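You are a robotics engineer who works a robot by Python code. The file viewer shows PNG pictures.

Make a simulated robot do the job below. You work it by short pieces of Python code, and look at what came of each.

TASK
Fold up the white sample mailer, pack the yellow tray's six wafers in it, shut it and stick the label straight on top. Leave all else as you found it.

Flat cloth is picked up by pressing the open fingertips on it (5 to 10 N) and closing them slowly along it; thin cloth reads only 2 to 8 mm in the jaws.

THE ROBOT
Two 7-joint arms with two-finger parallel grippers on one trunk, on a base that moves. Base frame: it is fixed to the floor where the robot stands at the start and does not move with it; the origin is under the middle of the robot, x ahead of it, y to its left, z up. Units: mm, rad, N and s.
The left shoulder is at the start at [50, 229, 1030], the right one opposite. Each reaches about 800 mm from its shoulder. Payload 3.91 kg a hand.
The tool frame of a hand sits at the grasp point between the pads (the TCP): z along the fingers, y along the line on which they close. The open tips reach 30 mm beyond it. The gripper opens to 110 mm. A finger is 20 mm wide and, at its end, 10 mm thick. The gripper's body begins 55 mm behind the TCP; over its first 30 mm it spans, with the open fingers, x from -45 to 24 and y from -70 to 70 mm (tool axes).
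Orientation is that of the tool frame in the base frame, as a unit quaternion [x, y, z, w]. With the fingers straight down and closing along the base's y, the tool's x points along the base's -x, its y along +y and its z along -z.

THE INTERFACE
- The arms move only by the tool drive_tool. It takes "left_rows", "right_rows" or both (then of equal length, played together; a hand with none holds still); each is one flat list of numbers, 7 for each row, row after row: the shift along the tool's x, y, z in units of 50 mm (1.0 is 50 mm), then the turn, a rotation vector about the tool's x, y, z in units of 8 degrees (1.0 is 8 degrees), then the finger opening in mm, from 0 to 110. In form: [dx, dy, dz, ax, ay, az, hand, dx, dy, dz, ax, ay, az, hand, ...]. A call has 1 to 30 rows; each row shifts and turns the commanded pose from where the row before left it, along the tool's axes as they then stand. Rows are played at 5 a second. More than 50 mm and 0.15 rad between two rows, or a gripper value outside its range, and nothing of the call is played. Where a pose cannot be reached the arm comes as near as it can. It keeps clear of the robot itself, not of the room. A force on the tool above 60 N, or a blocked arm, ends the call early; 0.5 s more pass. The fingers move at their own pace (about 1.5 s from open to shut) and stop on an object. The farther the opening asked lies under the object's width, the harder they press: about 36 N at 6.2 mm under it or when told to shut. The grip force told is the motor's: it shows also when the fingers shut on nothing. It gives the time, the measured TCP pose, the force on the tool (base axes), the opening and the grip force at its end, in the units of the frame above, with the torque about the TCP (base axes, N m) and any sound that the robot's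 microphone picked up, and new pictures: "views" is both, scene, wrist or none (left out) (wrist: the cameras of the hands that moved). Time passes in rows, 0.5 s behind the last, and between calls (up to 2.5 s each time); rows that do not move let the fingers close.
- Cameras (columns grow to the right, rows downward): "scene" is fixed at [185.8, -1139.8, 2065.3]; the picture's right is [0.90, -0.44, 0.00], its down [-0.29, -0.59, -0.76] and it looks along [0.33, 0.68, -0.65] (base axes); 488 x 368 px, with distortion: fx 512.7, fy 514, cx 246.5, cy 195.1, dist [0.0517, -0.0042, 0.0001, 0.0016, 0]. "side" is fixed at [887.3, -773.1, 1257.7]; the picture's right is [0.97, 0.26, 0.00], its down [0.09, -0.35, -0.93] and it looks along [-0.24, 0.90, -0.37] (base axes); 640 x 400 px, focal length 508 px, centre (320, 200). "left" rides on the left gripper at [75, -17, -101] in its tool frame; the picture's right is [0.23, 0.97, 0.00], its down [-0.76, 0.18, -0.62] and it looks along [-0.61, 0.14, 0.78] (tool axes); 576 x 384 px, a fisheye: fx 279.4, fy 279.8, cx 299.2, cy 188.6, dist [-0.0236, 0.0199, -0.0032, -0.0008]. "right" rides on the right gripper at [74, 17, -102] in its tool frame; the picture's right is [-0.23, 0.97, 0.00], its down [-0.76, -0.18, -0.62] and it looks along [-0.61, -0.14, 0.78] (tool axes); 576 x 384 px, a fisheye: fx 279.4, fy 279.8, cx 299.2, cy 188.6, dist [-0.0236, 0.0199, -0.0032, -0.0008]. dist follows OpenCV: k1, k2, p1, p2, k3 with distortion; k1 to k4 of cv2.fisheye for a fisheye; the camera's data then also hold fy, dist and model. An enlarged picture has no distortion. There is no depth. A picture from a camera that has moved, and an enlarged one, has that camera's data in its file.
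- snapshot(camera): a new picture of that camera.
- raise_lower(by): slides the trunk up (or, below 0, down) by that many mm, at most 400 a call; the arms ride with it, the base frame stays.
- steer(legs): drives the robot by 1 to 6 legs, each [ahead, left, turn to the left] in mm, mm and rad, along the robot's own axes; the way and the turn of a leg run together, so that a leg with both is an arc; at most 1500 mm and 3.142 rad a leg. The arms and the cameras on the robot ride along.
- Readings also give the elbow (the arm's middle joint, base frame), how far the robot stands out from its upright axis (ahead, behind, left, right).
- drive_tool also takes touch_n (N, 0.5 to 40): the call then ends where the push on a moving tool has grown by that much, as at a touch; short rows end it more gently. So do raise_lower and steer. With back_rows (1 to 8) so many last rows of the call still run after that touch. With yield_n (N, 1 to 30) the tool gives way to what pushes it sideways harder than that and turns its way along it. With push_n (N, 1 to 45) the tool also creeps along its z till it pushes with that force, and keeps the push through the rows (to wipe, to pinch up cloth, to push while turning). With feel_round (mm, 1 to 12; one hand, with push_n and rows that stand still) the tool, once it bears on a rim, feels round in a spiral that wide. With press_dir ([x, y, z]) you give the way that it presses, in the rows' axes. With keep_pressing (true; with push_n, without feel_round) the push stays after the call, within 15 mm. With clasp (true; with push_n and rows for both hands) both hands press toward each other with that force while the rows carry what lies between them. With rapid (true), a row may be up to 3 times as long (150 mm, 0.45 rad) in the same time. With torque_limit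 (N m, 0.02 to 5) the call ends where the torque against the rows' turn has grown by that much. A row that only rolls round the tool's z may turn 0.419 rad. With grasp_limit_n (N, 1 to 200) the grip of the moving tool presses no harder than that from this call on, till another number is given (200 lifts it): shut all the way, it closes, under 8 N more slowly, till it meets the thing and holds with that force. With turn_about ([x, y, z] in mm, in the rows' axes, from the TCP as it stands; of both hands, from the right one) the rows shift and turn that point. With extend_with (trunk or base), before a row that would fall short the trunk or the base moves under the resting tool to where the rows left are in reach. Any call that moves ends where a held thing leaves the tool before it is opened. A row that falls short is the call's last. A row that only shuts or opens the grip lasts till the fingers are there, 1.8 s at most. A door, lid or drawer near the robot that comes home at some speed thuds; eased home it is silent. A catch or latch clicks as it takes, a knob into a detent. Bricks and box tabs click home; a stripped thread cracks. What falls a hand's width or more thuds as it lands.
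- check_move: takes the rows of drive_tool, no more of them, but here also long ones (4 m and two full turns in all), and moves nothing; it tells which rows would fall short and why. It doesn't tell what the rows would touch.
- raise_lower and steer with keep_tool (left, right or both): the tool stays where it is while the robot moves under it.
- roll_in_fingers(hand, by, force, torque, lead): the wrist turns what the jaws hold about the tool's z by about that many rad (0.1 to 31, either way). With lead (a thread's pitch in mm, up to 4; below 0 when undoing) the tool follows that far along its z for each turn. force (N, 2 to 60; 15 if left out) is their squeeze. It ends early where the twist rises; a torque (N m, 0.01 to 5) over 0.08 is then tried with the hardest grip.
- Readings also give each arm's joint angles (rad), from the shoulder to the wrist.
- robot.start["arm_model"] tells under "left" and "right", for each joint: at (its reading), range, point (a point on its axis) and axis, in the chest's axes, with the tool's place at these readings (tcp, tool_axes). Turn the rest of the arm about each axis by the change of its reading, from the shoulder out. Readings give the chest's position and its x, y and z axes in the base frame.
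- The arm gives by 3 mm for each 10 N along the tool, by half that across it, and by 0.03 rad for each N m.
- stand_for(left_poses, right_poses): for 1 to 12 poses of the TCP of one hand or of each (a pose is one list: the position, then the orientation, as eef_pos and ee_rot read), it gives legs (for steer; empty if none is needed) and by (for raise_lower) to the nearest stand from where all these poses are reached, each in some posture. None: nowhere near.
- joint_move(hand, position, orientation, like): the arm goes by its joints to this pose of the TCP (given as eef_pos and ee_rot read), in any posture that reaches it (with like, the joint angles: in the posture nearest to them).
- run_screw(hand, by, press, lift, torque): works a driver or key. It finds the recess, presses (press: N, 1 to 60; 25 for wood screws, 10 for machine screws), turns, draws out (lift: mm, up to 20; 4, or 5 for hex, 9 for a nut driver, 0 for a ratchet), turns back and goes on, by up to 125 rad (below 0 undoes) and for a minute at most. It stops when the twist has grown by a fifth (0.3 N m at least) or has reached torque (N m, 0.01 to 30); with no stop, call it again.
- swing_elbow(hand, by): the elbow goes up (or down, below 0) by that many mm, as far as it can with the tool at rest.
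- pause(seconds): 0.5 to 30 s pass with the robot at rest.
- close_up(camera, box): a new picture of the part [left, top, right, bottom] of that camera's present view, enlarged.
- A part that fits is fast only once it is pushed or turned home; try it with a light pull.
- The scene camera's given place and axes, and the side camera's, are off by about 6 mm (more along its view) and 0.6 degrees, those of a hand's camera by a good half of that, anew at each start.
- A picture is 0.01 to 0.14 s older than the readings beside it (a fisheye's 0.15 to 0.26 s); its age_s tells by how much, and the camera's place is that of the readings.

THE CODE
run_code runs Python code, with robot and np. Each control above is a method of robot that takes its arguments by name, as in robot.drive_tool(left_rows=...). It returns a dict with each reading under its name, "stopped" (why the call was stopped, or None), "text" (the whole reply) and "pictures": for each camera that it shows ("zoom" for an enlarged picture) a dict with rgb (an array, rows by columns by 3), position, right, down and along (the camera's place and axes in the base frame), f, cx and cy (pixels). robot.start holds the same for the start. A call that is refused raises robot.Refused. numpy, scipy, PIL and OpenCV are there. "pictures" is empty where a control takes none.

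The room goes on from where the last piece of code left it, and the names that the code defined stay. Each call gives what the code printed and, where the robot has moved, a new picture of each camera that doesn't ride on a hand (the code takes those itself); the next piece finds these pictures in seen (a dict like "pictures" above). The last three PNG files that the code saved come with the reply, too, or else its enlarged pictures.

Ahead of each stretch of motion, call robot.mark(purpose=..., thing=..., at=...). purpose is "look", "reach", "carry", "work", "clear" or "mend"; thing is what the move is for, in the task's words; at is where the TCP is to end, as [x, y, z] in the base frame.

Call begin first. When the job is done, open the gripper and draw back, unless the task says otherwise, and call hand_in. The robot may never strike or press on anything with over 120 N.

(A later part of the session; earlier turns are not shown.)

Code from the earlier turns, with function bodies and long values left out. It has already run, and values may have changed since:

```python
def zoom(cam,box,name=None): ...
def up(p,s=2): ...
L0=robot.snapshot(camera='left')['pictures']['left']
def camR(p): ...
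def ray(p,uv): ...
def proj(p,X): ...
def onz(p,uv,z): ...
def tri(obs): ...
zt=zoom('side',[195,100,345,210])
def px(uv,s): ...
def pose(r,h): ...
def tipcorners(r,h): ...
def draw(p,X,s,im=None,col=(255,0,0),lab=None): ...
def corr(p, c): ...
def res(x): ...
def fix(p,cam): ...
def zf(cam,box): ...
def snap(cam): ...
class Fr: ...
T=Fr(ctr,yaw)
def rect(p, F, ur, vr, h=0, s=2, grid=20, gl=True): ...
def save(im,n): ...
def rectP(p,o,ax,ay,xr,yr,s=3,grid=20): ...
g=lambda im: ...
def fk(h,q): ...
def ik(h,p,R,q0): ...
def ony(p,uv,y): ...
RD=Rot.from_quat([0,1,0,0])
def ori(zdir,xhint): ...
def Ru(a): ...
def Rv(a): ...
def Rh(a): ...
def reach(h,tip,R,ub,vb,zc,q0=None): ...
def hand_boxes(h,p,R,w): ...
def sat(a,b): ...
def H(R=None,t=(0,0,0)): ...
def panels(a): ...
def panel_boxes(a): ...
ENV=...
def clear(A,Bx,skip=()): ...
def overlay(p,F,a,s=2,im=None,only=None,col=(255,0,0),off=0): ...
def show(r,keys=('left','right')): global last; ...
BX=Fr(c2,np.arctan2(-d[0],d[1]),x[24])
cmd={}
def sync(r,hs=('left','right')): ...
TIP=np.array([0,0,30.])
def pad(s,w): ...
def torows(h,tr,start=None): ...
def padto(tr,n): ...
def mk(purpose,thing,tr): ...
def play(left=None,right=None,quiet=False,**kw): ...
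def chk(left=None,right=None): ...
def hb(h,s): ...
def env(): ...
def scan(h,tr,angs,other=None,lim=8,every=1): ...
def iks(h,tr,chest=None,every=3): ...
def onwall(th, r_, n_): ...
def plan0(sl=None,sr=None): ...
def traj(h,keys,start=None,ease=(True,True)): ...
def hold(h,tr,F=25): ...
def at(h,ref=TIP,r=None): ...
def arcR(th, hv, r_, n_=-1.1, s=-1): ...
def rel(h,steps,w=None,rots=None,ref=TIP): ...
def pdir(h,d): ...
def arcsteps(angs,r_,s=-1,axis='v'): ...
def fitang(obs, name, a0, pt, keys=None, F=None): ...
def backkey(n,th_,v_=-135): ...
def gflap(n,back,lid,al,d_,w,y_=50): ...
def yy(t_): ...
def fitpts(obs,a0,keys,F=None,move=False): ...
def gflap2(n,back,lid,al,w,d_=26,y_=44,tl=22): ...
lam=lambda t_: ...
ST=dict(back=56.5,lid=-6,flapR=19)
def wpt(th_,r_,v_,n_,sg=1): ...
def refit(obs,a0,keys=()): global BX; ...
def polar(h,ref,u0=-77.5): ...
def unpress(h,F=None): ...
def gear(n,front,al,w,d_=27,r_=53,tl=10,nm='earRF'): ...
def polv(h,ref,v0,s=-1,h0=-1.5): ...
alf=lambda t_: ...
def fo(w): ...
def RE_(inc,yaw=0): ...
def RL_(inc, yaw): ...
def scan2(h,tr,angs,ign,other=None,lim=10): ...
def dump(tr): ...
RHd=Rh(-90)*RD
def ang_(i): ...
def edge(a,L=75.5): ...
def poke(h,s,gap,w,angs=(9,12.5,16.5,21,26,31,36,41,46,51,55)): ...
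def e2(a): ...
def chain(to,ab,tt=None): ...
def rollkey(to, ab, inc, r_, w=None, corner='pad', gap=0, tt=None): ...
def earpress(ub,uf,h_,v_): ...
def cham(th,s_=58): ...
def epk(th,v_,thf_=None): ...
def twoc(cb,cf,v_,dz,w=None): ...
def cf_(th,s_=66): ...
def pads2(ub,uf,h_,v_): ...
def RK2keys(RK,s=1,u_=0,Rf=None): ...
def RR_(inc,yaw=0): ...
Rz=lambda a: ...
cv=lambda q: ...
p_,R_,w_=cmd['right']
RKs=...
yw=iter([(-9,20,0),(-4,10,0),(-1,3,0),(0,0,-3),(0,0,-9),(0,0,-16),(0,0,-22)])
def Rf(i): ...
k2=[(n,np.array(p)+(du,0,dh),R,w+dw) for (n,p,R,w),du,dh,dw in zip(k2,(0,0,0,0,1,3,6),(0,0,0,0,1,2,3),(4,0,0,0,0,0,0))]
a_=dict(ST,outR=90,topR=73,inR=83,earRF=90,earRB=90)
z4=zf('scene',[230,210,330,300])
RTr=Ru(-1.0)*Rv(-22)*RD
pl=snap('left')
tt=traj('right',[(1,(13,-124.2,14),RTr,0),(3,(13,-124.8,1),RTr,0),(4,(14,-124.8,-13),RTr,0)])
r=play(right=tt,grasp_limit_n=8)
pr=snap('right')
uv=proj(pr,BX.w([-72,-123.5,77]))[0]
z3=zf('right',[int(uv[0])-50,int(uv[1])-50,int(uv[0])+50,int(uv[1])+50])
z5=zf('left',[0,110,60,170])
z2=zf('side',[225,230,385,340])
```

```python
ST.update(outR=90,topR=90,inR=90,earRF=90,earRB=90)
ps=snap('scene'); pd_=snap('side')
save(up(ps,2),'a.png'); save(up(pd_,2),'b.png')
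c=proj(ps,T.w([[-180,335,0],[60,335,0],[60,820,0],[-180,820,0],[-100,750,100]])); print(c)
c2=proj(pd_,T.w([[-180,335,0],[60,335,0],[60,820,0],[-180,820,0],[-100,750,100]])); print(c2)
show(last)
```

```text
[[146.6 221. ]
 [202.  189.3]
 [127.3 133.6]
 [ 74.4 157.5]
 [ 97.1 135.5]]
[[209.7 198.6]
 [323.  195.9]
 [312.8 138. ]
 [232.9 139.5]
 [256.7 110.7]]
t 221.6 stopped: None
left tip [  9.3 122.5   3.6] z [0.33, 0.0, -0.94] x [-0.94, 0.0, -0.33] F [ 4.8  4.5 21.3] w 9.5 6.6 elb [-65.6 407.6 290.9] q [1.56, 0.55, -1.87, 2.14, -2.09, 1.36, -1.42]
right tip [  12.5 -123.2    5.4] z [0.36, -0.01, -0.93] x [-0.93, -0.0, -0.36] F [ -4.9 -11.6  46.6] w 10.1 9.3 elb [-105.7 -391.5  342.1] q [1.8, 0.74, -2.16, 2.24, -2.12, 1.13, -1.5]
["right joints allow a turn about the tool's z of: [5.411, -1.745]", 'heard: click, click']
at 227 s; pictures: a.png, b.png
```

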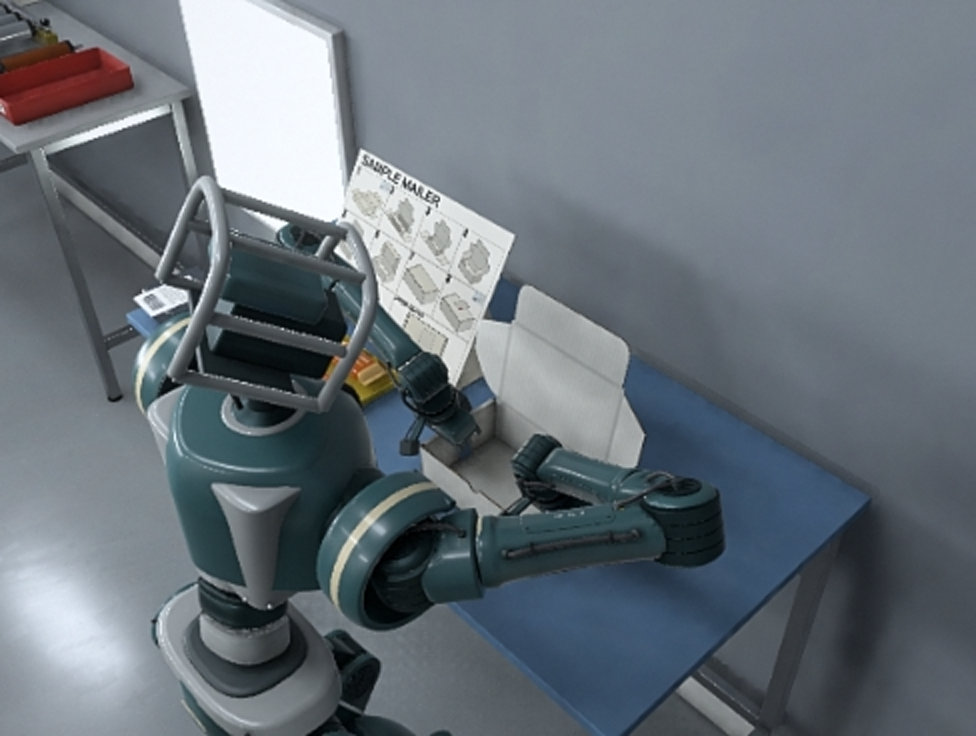

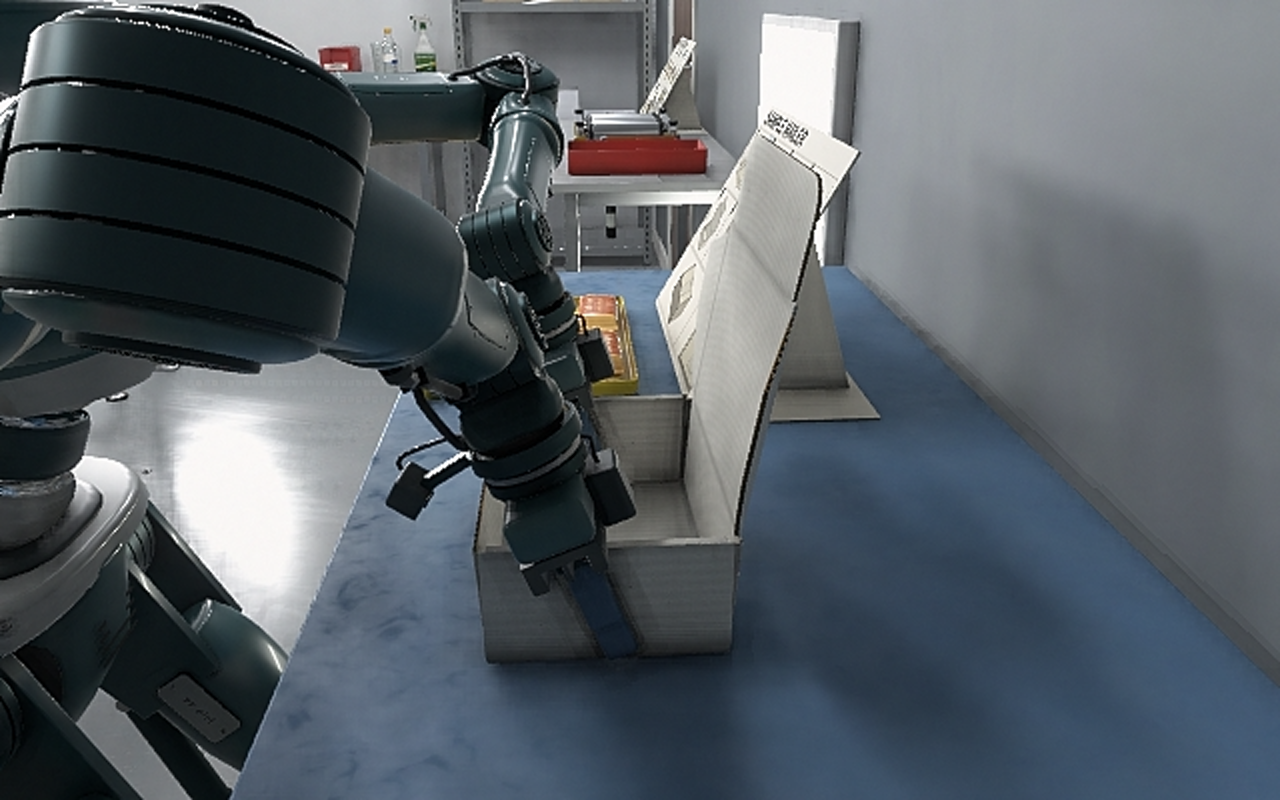

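```python
pics={k:v for k,v in globals().items() if isinstance(v,dict) and 'rgb' in v}
for k,v in pics.items():
    c=T.w([-60,500,10]); uv=proj(v,c)[0]; H_,W_=v['rgb'].shape[:2]
    if 0<uv[0]<W_ and 0<uv[1]<H_ and (c-v['position'])@np.array(v['along'])>0: print(k,v['rgb'].shape,T.l(v['position']),round(v['f']),np.round(uv))
print(ENV)
```

```text
ps (368, 488, 3) [-782.  -807.3 1197.7] 513 [148. 180.]
L0 (384, 576, 3) [-209.9  315.   296.4] 279 [455. 129.]
S0 (368, 488, 3) [-783.1 -810.4 1202.8] 513 [138. 183.]
D0 (400, 640, 3) [  -2.3 -680.6  395.2] 508 [269. 170.]
zd (400, 640, 3) [  -2.3 -680.6  395.2] 775 [166.  50.]
zt (400, 640, 3) [  -2.3 -680.6  395.2] 1848 [315. 255.]
z (576, 576, 3) [-209.9  315.   296.4] 249 [202. 472.]
zl2 (576, 576, 3) [-209.9  315.   296.4] 249 [202. 472.]
Sf (368, 488, 3) [-781.4 -815.8 1203.1] 513 [148. 181.]
Df (400, 640, 3) [  -1.3 -680.5  393.3] 508 [269. 169.]
zz (372, 488, 3) [-781.4 -815.8 1203.1] 808 [245.  79.]
c1 (400, 640, 3) [  -1.3 -680.5  393.3] 1271 [368.  97.]
c_raw (400, 640, 3) [  -2.3 -680.6  395.2] 1271 [367. 100.]
b0 (400, 640, 3) [  -3.7 -676.9  393.1] 775 [166.  47.]
pc (368, 488, 3) [-782.  -807.3 1197.7] 513 [148. 180.]
p2 (384, 576, 3) [-67.1 177.9 198.6] 279 [571. 155.]
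z6 (400, 640, 3) [  -3.7 -676.9  393.1] 1356 [ 38. 103.]
pd_ (400, 640, 3) [  -3.7 -676.9  393.1] 508 [269. 169.]
[('table', array([107., 232., -18.]), array([[1., 0., 0.],
       [0., 1., 0.],
       [0., 0., 1.]]), array([307., 628.,  15.])), ('card', array([174., 455., 132.]), array([[ 0.9,  0. ,  0.5],
       [ 0. ,  1. ,  0. ],
       [-0.5,  0. ,  0.9]]), array([  3., 212., 152.])), ('cardback', array([235., 455.,  70.]), array([[1., 0., 0.],
       [0., 1., 0.],
       [0., 0., 1.]]), array([ 55., 212.,  70.])), ('tray', array([-58., 507.,  10.]), array([[1., 0., 0.],
       [0., 1., 0.],
       [0., 0., 1.]]), array([122., 173.,  13.]))]
at 227 s; pictures: none, as the robot has not moved
```

```python
save(up(L0,2),'a.png')
save(rect(L0,T,(-220,100),(300,860),h=20,s=2),'b.png')
save(up(zt,2),'c.png')
```

```text
at 227 s; pictures: a.png, b.png, c.png
```

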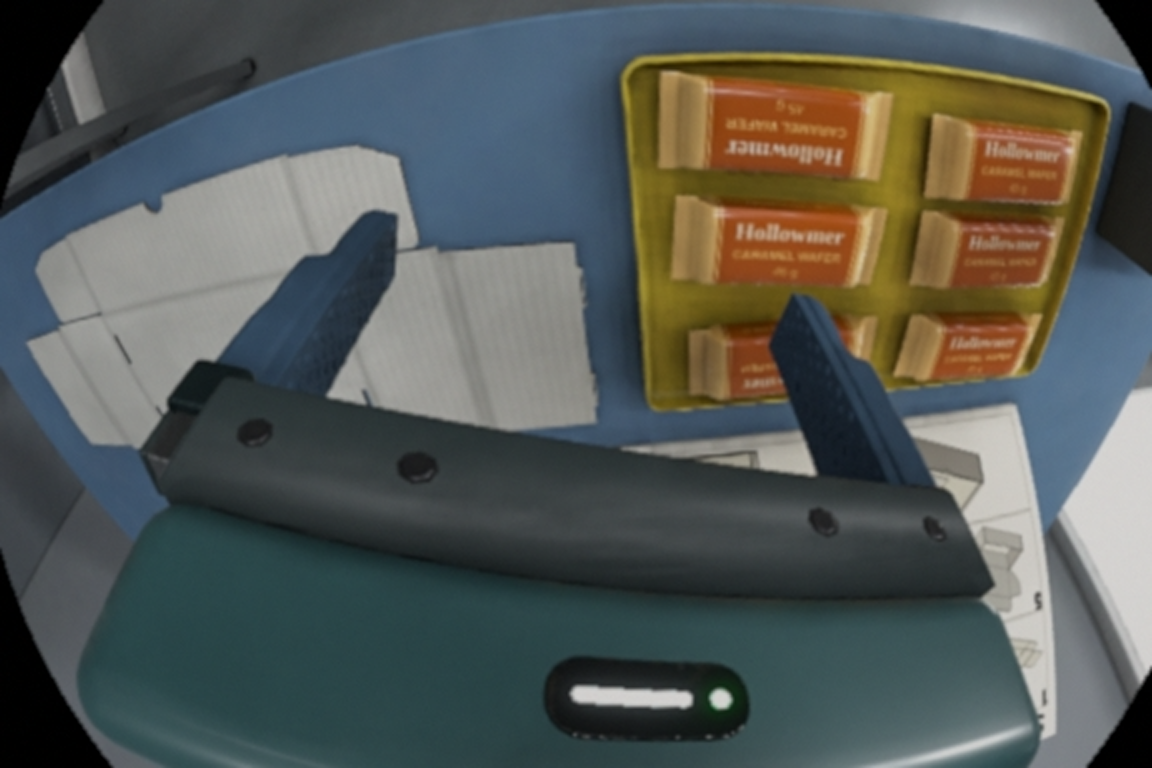

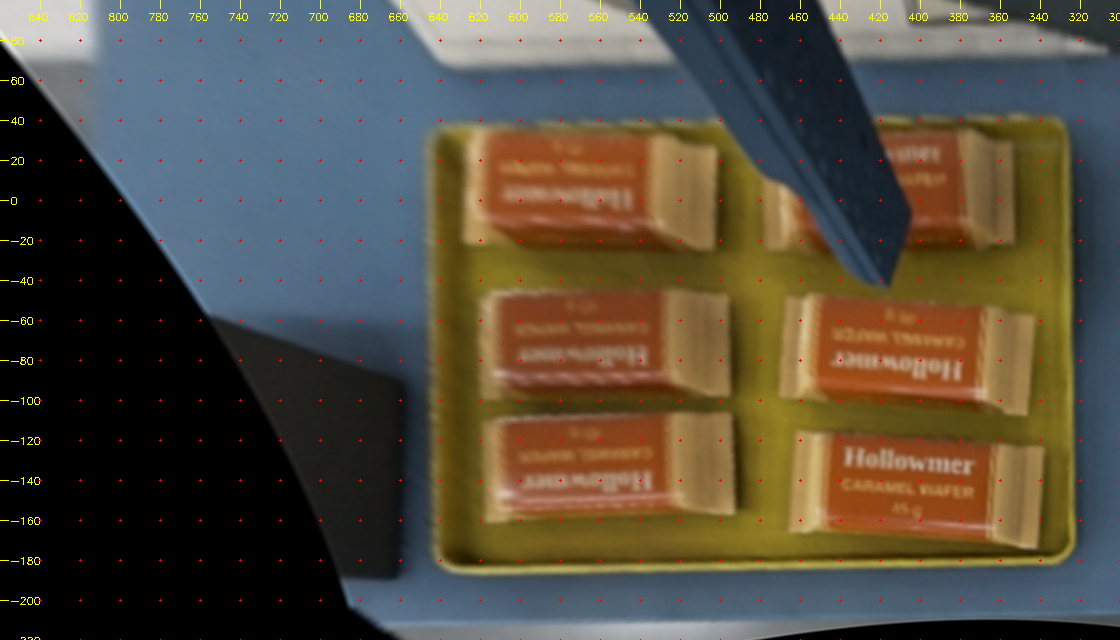

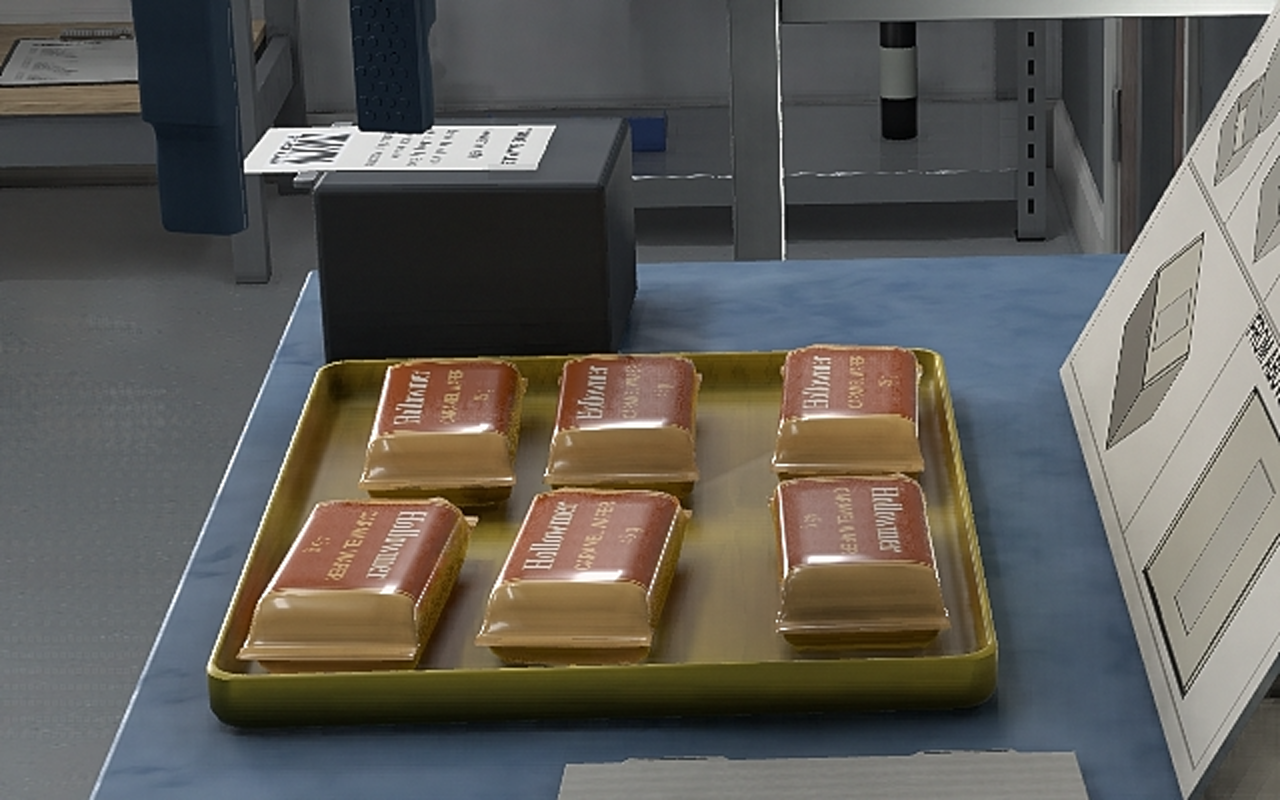

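```python
print(L0.keys(), zt.keys())
print(T.l(L0['position']),T.l(robot.start['pictures']['left']['position']))
L0f=fix(robot.start['pictures']['left'],'left') if False else L0
ztf=fix(zt,'side')
pairs={'A0':((660,71),(238,658)),'A1':((660,168),(417,662)),'B0':((677,196),(477,643)),'B1':((672,279),(653,650)),'C0':((690,331),(777,631)),'C1':((692,397),(951,627)),
'D0':((934,114),(360,482)),'D1':((924,195),(516,486)),'E0':((922,211),(545,479)),'E1':((911,284),(699,481)),'F0':((911,313),(773,474)),'F1':((896,374),(924,473))}
for k,(a,b) in pairs.items():
    X,e=tri([(L0,px(a,2)),(ztf,px(b,2))]); print(k,T.l(X),e)
```

```text
dict_keys(['position', 'right', 'down', 'along', 'f', 'cx', 'cy', 'fy', 'dist', 'model', 'age_s', 'rgb']) dict_keys(['position', 'right', 'down', 'along', 'f', 'cx', 'cy', 'age_s', 'rgb'])
[-209.9  315.   296.4] [-209.9  315.   296.4]
A0 [-171.3  342.5   15. ] [2.0, 2.0]
A1 [-119.1  340.1   13.1] [1.8, 1.8]
B0 [-102.7  348.5   15.1] [2.4, 2.4]
B1 [-50.8 344.8  12.8] [2.2, 2.2]
C0 [-14.2 355.4  13.9] [2.1, 2.1]
C1 [ 38.4 357.2  13.7] [1.1, 1.1]
D0 [-152.9  496.5   18. ] [3.4, 3.4]
D1 [-101.8  500.3   13.8] [3.4, 3.4]
E0 [-92.1 499.5  16.1] [3.5, 3.5]
E1 [-40.5 503.9  13. ] [2.7, 2.7]
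F0 [-16.4 510.6  12.1] [3.5, 3.5]
F1 [ 35.3 511.7  11.5] [2.5, 2.5]
at 227 s; pictures: none, as the robot has not moved
```

```python
am=robot.start['arm_model']['left']; print([np.round(j['range'],2).tolist() for j in am['joints']] if 'joints' in am else am)
def TB(p): return BX.l(T.w(p))
for nm,Rp in(('cam -v',Rh(90)*RD),('cam +v',RHd)):
    print(nm)
    tr=traj('left',[(4,(-25,122,110),Rv(-15)*RD,30),(14,TB((12,420,110)),Rp,70),(4,TB((12,420,8)),Rp,70),(6,TB((-145,405,8)),Rp,70),(6,TB((-127,560,8)),Rp,70),(6,TB((10,575,8)),Rp,70),(6,TB((-60,400,120)),Rp,70),(14,(8,-70,120),RD,70),(4,(8,-70,6),RD,70)])
    iks('left',tr,every=6)
```

```text
{'at': [1.91218, 0.51225, -1.35054, 1.52332, -1.27008, 1.96, -2.03628], 'range': [[-1.15192, 2.96706], [-0.40143, 2.56563], [-2.56563, 2.56563], [0.03491, 2.51327], [-2.86234, 2.86234], [-2.00713, 2.00713], [-3.00197, 3.00197]], 'point': [[50.0, 164.6, 0.0], [50.0, 229.0, 0.0], [126.4, 274.6, 27.1], [312.2, 363.9, 97.8], [368.2, 295.2, 139.7], [453.1, 126.6, 217.1], [453.1, 126.6, 162.1]], 'axis': [[0.0, -1.0, 0.0], [-0.3347, 0.0, 0.9423], [-0.8214, -0.4901, -0.2918], [0.4275, -0.1904, -0.8837], [-0.4161, 0.8264, -0.3794], [0.8932, 0.4497, 0.0], [0.0, -0.0001, 1.0]], 'slides': [False, False, False, False, False, False, False], 'tcp': [453.1, 126.6, 27.1], 'tool_axes': [[-1.0, -0.0009, 0.0], [-0.0009, 1.0, 0.0001], [0.0, 0.0001, -1.0]]}
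cam -v
0 [1.57, 0.55, -1.87, 2.17, -2.1, 1.39, -1.4] 0.0 elbow [-68.4 406.5 292.5]
6 [1.75, 0.69, -1.66, 2.24, -1.65, 1.54, -1.23] 0.0 elbow [-94.7 443.  342.1]
12 [1.75, 1.22, -1.67, 2.13, -1.58, 1.58, -1.2] 0.0 elbow [-217.9  545.3  319.3]
18 [1.72, 1.35, -1.7, 1.89, -1.53, 1.58, -1.0] 0.0 elbow [-254.4  559.3  309.3]
24 [1.58, 1.54, -1.83, 2.16, -1.71, 1.36, -0.91] 0.0 elbow [-313.5  571.   293.2]
30 [1.55, 1.89, -1.82, 2.23, -1.73, 1.36, -1.2] 0.0 elbow [-421.7  562.4  294.8]
36 [1.58, 1.65, -1.8, 1.72, -1.6, 1.35, -1.48] 0.0 elbow [-347.5  572.4  293.5]
42 [1.66, 1.56, -1.71, 1.83, -1.58, 1.53, -1.28] 0.0 elbow [-319.6  571.6  297.5]
48 [1.77, 1.19, -1.64, 2.26, -1.43, 1.62, -0.81] 0.0 elbow [-209.9  541.2  324.2]
54 [1.71, 0.28, -1.59, 1.81, -1.43, 1.56, -1.04] 0.0 elbow [-42.7 327.2 341.8]
60 [1.67, -0.06, -1.6, 1.42, -1.47, 1.55, -1.64] 0.0 elbow [-36.5 222.6 327.9]
63 [1.51, -0.07, -1.74, 1.4, -1.6, 1.4, -1.64] 0.0 elbow [-36.4 218.3 277.4]
cam +v
0 [1.57, 0.55, -1.87, 2.17, -2.1, 1.39, -1.4] 0.0 elbow [-68.4 406.5 292.5]
6 [1.75, 0.75, -1.66, 2.27, -1.65, 1.47, -1.93] 0.0 elbow [-105.8  457.7  340.5]
12 [2.24, 1.14, -2.25, 2.23, -1.57, 1.33, -2.97] 43.8 elbow [-222.8  537.2  376.9]
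18 [2.27, 1.0, -2.54, 2.31, -1.96, 1.3, -2.97] 149.8 elbow [-196.3  515.4  401.3]
24 [2.0, 1.1, -2.54, 2.42, -2.17, 1.32, -2.97] 118.9 elbow [-198.5  532.5  346.1]
30 [1.86, 1.28, -2.54, 2.48, -2.3, 1.53, -2.97] 154.3 elbow [-240.8  554.8  311.7]
36 [1.75, 1.44, -2.54, 2.1, -2.76, 1.09, -2.97] 199.6 elbow [-288.3  567.5  291.5]
42 [2.12, 1.19, -2.54, 2.29, -2.17, 1.43, -2.97] 186.9 elbow [-225.8  544.8  349.9]
48 [1.19, 1.01, -0.96, 2.32, -1.56, 1.98, -2.97] 40.2 elbow [-172.3  515.3  243. ]
54 [1.31, 0.2, -1.16, 1.81, -1.75, 1.97, -2.17] 0.0 elbow [-43.8 305.  227.8]
60 [1.32, -0.12, -1.21, 1.42, -1.89, 1.91, -1.68] 0.0 elbow [-45.1 206.2 231. ]
63 [1.17, -0.08, -1.35, 1.4, -2.01, 1.74, -1.72] 0.0 elbow [-57.8 215.4 184.6]
at 227 s; pictures: none, as the robot has not moved
```

```python
def fpin(side,a,d=42,s=106,beta=20,cam=1,back=0):
    M=panels(a)['flap'+side][0]; sg=-1 if side=='L' else 1
    ed=M[:3,0]; es=M[:3,1]*sg; b=np.radians(beta)
    z=-(np.cos(b)*es+np.sin(b)*ed); x=cam*(np.cos(b)*ed-np.sin(b)*es)
    return (M@[d,sg*s,0,1])[:3]-back*z, ori(z,x)
def angs(phi,ts,tk=0,back=None):
    b_=ST['back'] if back is None else back
    return dict(ST,back=b_,lid=180-phi-b_,flapL=ts,flapR=ts,tuck=tk)
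c0=np.array(last['chest position'])
for step in (120,200):
  for h,side in (('right','R'),('left','L')):
    for cam in (1,-1):
        print('---',step,h,cam)
        keys=[(4,at(h)+[-30,0,100],Rv(-15)*RD,30),(24,*fpin(side,angs(101,0),cam=cam,back=50,beta=20),30)]+[(6,*fpin(side,angs(p_,t_),cam=cam,beta=20),30) for p_,t_ in((101,0),(101,48),(95,96),(70,96),(44,96))]
        tr=traj(h,keys); q=np.array(last[h+'_joint angles']); A=np.array(last['chest axes']); ch=c0+T.R.apply([-step,0,0])
        for i,(p,R,w) in enumerate(tr):
            q,e=ik(h,A@(p-ch),A@R.as_matrix(),q)
            if i in (27,33,45,57): print(i,np.round(q,2).tolist(),round(e,1),'elbow',T.l(ch+A.T@fk(h,q)[2][3]),'wrist',T.l(ch+A.T@fk(h,q)[2][5]))
```

```text
--- 120 right 1
27 [2.35, 0.55, -2.54, 1.77, -1.66, 0.45, -2.97] 207.3 elbow [-262.5 -347.9  478.6] wrist [ -50.3 -182.9  344.1]
33 [2.28, 0.52, -2.54, 1.77, -1.69, 0.42, -2.97] 191.3 elbow [-246.8 -341.6  464.9] wrist [ -49.4 -174.8  311.3]
45 [1.66, 0.51, -1.38, 1.44, -1.75, 1.68, -2.15] 0.0 elbow [-186.1 -330.3  326.9] wrist [   0.9 -106.3  399.2]
57 [2.08, 0.46, -2.48, 2.33, -2.83, 1.37, -0.72] 0.1 elbow [-210.3 -323.   423.2] wrist [-216.1 -110.3  210.9]
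--- 120 right -1
27 [1.8, 0.15, -1.82, 0.13, -0.96, 1.88, -1.47] 23.1 elbow [-162.6 -223.   364.7] wrist [ 129.9 -249.1  429. ]
33 [1.72, 0.12, -1.82, 0.13, -0.96, 1.84, -1.47] 9.3 elbow [-157.9 -214.8  342. ] wrist [ 139.2 -232.9  384.5]
45 [1.79, -0.16, -2.25, 0.06, -0.93, 1.81, 0.3] 91.8 elbow [-166.  -131.1  352.6] wrist [123.5 -83.3 418.1]
57 [2.08, 0.46, -2.48, 2.33, -2.83, 1.37, 2.42] 0.1 elbow [-210.3 -323.   423.2] wrist [-216.1 -110.3  210.9]
--- 120 left 1
27 [1.71, 0.59, -1.41, 1.52, -1.57, 1.41, -2.97] 183.7 elbow [-196.8  415.9  340.6] wrist [-15.4 188.5 416.5]
33 [1.92, 0.58, -1.87, 1.64, -1.57, 1.02, -2.97] 172.6 elbow [-206.7  413.9  385.3] wrist [-31.  171.8 354.9]
45 [1.66, 0.32, -1.39, 1.36, -1.77, 1.7, -2.01] 0.0 elbow [-164.6  341.1  330.3] wrist [ -2.9  97.1 399.2]
57 [1.61, 0.44, -1.94, 2.21, -2.83, 1.7, -1.09] 0.0 elbow [-174.   375.   304.8] wrist [-219.9   93.1  210.9]
--- 120 left -1
27 [1.78, 0.05, -1.55, 0.13, -1.18, 1.87, -1.32] 13.5 elbow [-159.9  254.9  364.8] wrist [133.7 248.1 429.4]
33 [1.71, 0.02, -1.57, 0.13, -1.17, 1.83, -1.32] 1.6 elbow [-156.1  245.4  342. ] wrist [141.1 229.6 384.4]
45 [1.77, -0.3, -1.56, 0.06, -1.63, 1.81, 0.49] 81.3 elbow [-179.5  150.   357.2] wrist [101.5  60.6 415.6]
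57 [1.61, 0.44, -1.94, 2.21, -2.83, 1.7, 2.05] 0.0 elbow [-174.   375.   304.7] wrist [-219.9   93.1  210.9]
--- 200 right 1
27 [2.22, 0.46, -2.54, 1.53, -1.73, 0.33, -2.97] 227.8 elbow [-311.6 -325.   457.8] wrist [ -78.1 -187.9  327.2]
33 [2.16, 0.44, -2.54, 1.53, -1.75, 0.31, -2.97] 213.1 elbow [-299.2 -319.1  443.4] wrist [ -78.2 -179.2  295.4]
45 [1.73, 0.3, -1.53, 0.94, -1.68, 1.54, -2.42] 0.0 elbow [-247.  -268.6  348.7] wrist [   0.9 -106.3  399.2]
57 [1.93, 0.55, -2.3, 2.05, -2.83, 1.19, -0.97] 0.1 elbow [-286.7 -347.7  381.3] wrist [-216.1 -110.3  210.9]
--- 200 right -1
27 [1.78, 0.14, -1.73, 0.13, -1.06, 1.67, -1.47] 80.4 elbow [-241.6 -221.3  360.8] wrist [  51.8 -245.7  421.3]
33 [1.71, 0.12, -1.74, 0.13, -1.05, 1.64, -1.47] 67.3 elbow [-237.6 -213.9  340.2] wrist [  59.8 -231.   380.9]
45 [1.76, -0.13, -1.97, 0.06, -1.21, 1.61, 0.27] 35.3 elbow [-244.2 -137.4  350. ] wrist [ 48.1 -98.5 408.2]
57 [1.93, 0.55, -2.3, 2.05, -2.83, 1.19, 2.17] 0.0 elbow [-286.7 -347.4  381.6] wrist [-216.1 -110.3  210.9]
--- 200 left 1
27 [2.16, 0.42, -2.33, 1.49, -1.57, 0.54, -2.97] 212.1 elbow [-295.   373.   448.3] wrist [-76.2 192.4 348.8]
33 [2.18, 0.31, -2.54, 1.52, -1.58, 0.31, -2.97] 198.2 elbow [-288.6  345.3  455.3] wrist [-77.8 193.8 303.5]
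45 [1.73, 0.12, -1.53, 0.84, -1.69, 1.56, -2.31] 0.0 elbow [-237.5  278.8  350.6] wrist [ -2.9  97.1 399.2]
57 [1.59, 0.45, -1.89, 1.95, -2.83, 1.46, -1.22] 0.0 elbow [-255.3  378.4  298.8] wrist [-219.9   93.1  210.9]
--- 200 left -1
27 [1.77, 0.05, -1.55, 0.13, -1.2, 1.66, -1.33] 70.9 elbow [-239.   256.9  360.6] wrist [ 55.5 252.2 421. ]
33 [1.7, 0.02, -1.57, 0.13, -1.19, 1.63, -1.33] 59.5 elbow [-235.7  248.4  339.8] wrist [ 62.  235.5 380. ]
45 [1.76, -0.26, -1.76, 0.06, -1.44, 1.6, 0.44] 26.9 elbow [-253.4  163.2  350.5] wrist [ 32.   86.4 406. ]
57 [1.59, 0.45, -1.89, 1.95, -2.83, 1.46, 1.92] 0.0 elbow [-255.3  378.4  298.7] wrist [-219.9   93.1  210.9]
at 227 s; pictures: none, as the robot has not moved
```

```python
unpress('left')
print(BX.l(cmd['left'][0]+cmd['left'][1].apply(TIP)),BX.l(cmd['right'][0]+cmd['right'][1].apply(TIP)))
dT=np.degrees(T.yaw-BX.yaw)
RP=lambda yaw=0: Rh(90+dT+yaw)*RD     # pick orientation, yaw in T
RLc=BX.R.inv()*cmd['left'][1]; RRc=BX.R.inv()*cmd['right'][1]
def oprow(h,w): p,R,_=cmd[h]; return [(p,R,w)]
sL=oprow('left',26); sR=oprow('right',26)
trL=sL+traj('left',[(2,(8,122.5,14),RLc,26),(4,(-25,124,104),RLc,30),(5,(-25,250,125),Rh(35)*Rv(-10)*RD,56),(7,TB((12,418,62)),RP(1),72)],start=sL[0])
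trR=sR+traj('right',[(2,(11,-123.2,14),RRc,26),(4,(-24,-125,104),RRc,26),(12,(20,-320,215),Ru(15)*Rh(-75)*RD,34)],start=sR[0])
print(len(trL),len(trR))
scan('left',trL,ST,other=trR); print('--'); scan('right',trR,ST,other=trL)
chk(left=trL,right=trR); torows('left',trL); torows('right',trR)
```

```text
[  9.3 122.5  -7. ] [  14.  -124.8  -13. ]
19 19
0 [(-14.4, 'body', 'topL'), (-12.9, 'body', 'inL'), (-12.9, 'body', 'outL'), (-10.9, 'body', 'earLF'), (-10.4, 'f-', 'base')]
1 [(-6.5, 'body', 'topL'), (-5.0, 'body', 'inL'), (-4.9, 'body', 'outL'), (-2.9, 'body', 'earLF'), (-2.5, 'f-', 'base')]
2 [(6.6, 'body', 'topL'), (7.3, 'F+', 'outL'), (7.4, 'f+', 'outL')]
--
0 [(-22.7, 'body', 'topR'), (-21.3, 'body', 'inR'), (-21.2, 'body', 'outR'), (-19.2, 'body', 'earRF'), (-17.1, 'f+', 'base')]
1 [(-12.2, 'body', 'topR'), (-10.7, 'body', 'inR'), (-10.6, 'body', 'outR'), (-8.6, 'body', 'earRF'), (-6.6, 'f+', 'base')]
2 [(4.3, 'body', 'topR'), (5.7, 'body', 'inR'), (5.9, 'body', 'outR'), (7.1, 'F-', 'outR'), (7.6, 'f-', 'outR')]
3 [(7.6, 'F-', 'outR'), (7.8, 'f-', 'outR')]
4 [(7.7, 'f+', 'inR')]
5 [(7.1, 'f+', 'inR')]
every row is in reach
at 229 s; pictures: scene, side
```

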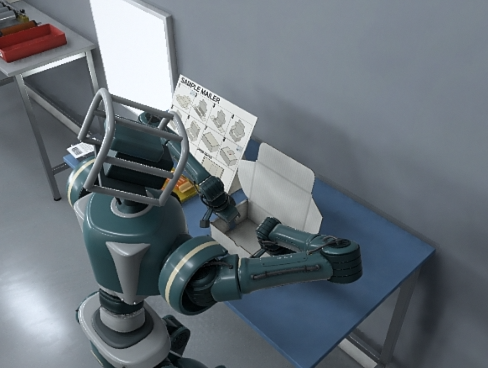

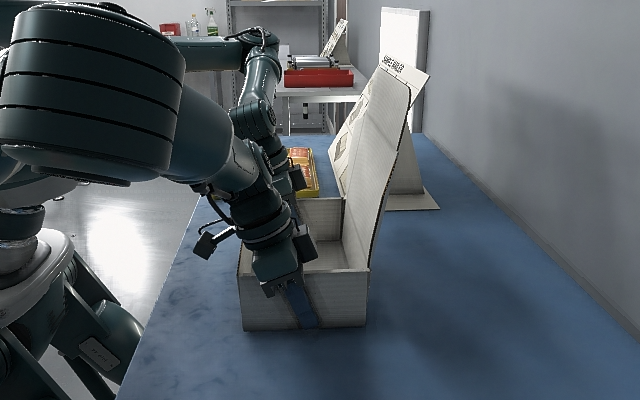

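```python
mk('clear','white sample mailer',trL[:7])
r=play(left=trL[:7],right=trR[:7],grasp_limit_n=10,views='wrist')
wl=fix(r['pictures']['left'],'left'); wr=fix(r['pictures']['right'],'right')
if not r['stopped']:
    mk('reach','wafer',trL)
    r=play(left=trL[7:],right=trR[7:])
    pl=snap('left'); save(up(pl,2),'a.png'); save(np.hstack([wl['rgb'],wr['rgb']]),'b.png'); save(up(zf('side',[200,150,420,350]),2),'c.png')
```

```text
t 232.2 stopped: None
left tip [-25.2 124.4 108.3] z [0.35, 0.01, -0.94] x [-0.94, 0.0, -0.35] F [1.  0.5 0.2] w 29.3 0.0 elb [-75.8 415.4 344.3] q [1.76, 0.58, -1.67, 2.33, -1.8, 1.54, -1.37]
right tip [ -22.6 -123.3  105.9] z [0.38, -0.01, -0.93] x [-0.93, -0.01, -0.38] F [ 0.3 -1.   0. ] w 25.7 0.1 elb [-144.8 -414.3  392.5] q [2.06, 0.83, -2.02, 2.43, -1.81, 1.28, -1.54]
["left joints allow a turn about the tool's z of: [1.571, -4.538]", "right joints allow a turn about the tool's z of: [4.538, -1.571]"]
   left meas-cmd [-0.6  0.4  4.1] [ 0.1 -0.7  0. ] tq [0.01, 0.03, 0.0]
   right meas-cmd [1.3 1.6 1.9] [ 0.2 -0.2 -0. ] tq [-0.0, -0.03, -0.01]
t 236.2 stopped: None
left tip [ 19.1 423.5  64.7] z [0.01, -0.01, -1.0] x [-0.01, -1.0, 0.01] F [ 0.3 -0.  -0.3] w 72.1 0.0 elb [-254.2  560.1  301.3] q [1.64, 1.36, -1.69, 1.91, -1.58, 1.5, -1.0]
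right tip [  21.1 -319.8  215.6] z [0.0, 0.27, -0.96] x [-0.26, 0.93, 0.26] F [ 0.   0.3 -0.3] w 33.6 0.0 elb [-245.1 -484.1  364.4] q [2.24, 1.25, -1.99, 1.69, -1.09, 1.66, -1.4]
["left joints allow a turn about the tool's z of: [1.92, -4.014]", "right joints allow a turn about the tool's z of: [4.363, -1.571]"]
   left meas-cmd [-0.1  1.4  3.3] [-0.4 -0.7 -0.4] tq [0.04, -0.01, -0.02]
   right meas-cmd [ 1.  -0.   0.5] [ 0.4 -0.3  0.2] tq [0.02, -0.02, -0.01]
at 236 s; pictures: scene, side, a.png, b.png, c.png
```

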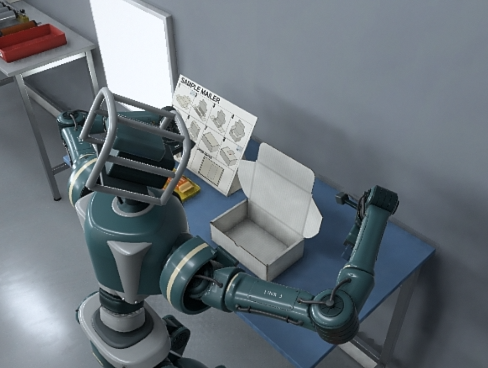

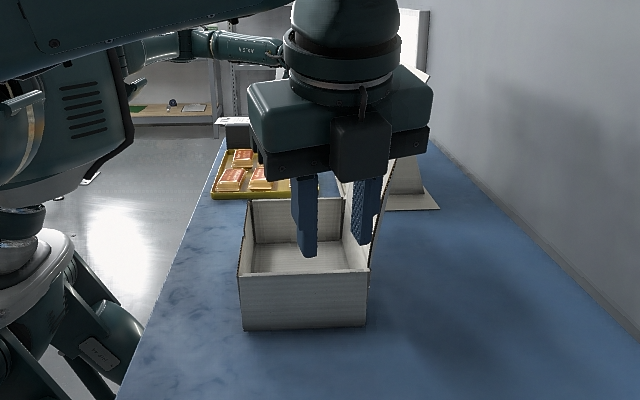

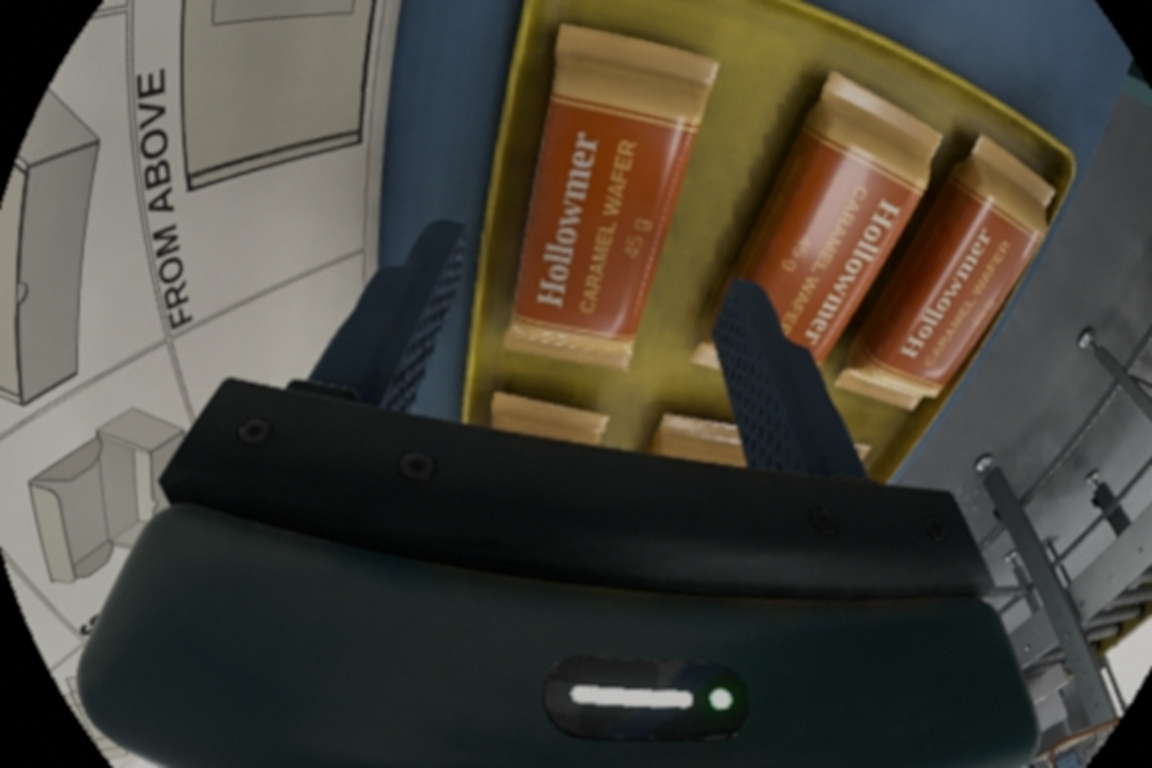

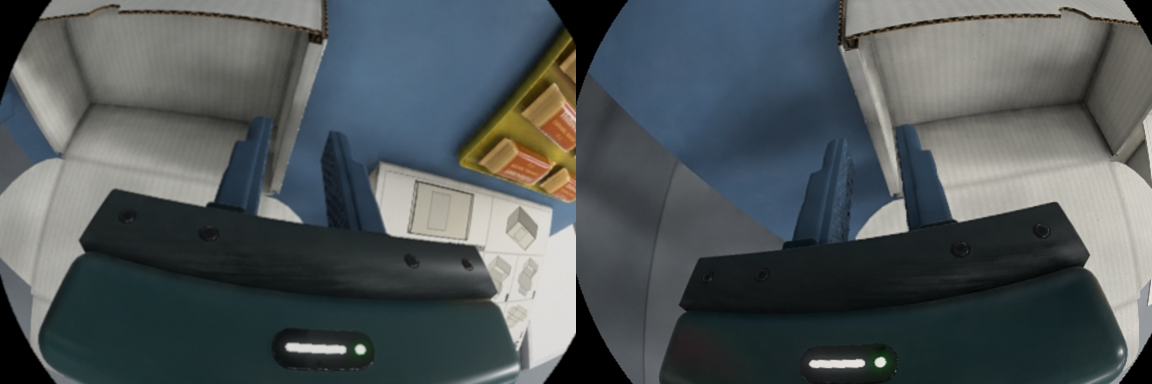

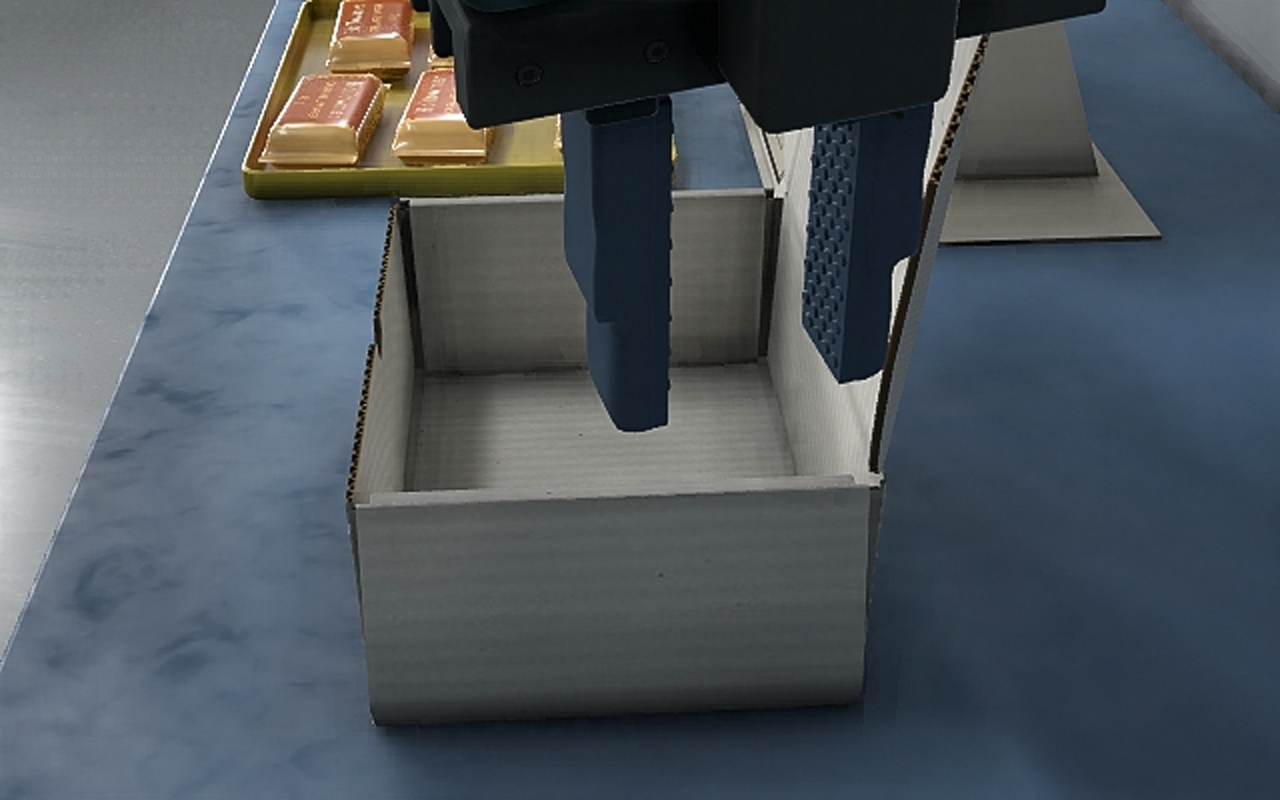

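```python
p_,R_,w_=cmd['left']; cmd['left']=(p_+np.array([0,0,3.3]),R_,w_)
pl_pts={'C1':(562,26),'C0':(719,63),'B1':(833,72),'B0':(943,137),'A1':(980,136),'A0':(1056,190),'F1':(493,394),'F0':(609,417),'E1':(665,416)}
for k,c in pl_pts.items():
    X,e=tri([(pl,px(c,2)),(ztf,px(pairs[k][1],2))]); print(k,T.l(X),e)
im=rect(pl,T,(-200,80),(310,560),h=14,s=3.5); save(im,'a.png')
z1=zf('side',[200,150,420,350]); save(overlay(z1,BX,ST,2,only=['base','front','back','outR','topR','topL','inL'],off=-1.5),'b.png')
z2=zf('scene',[195,135,335,290]); save(overlay(z2,BX,ST,2,off=0),'c.png')
```

```text
C1 [ 40.  357.   14.7] [0.8, 0.8]
C0 [-11.4 356.   14.7] [1.2, 1.2]
B1 [-48.7 345.1  13.9] [0.2, 0.2]
B0 [-99.9 349.5  15.3] [0.9, 0.9]
A1 [-117.2  341.8   12.9] [0.5, 0.5]
A0 [-168.9  344.1   14.2] [1.0, 1.0]
F1 [ 38.4 509.   14.3] [1.5, 1.5]
F0 [-13.  509.2  14.7] [0.8, 0.8]
E1 [-37.4 503.   14.6] [1.1, 1.1]
at 236 s; pictures: a.png, b.png, c.png
```

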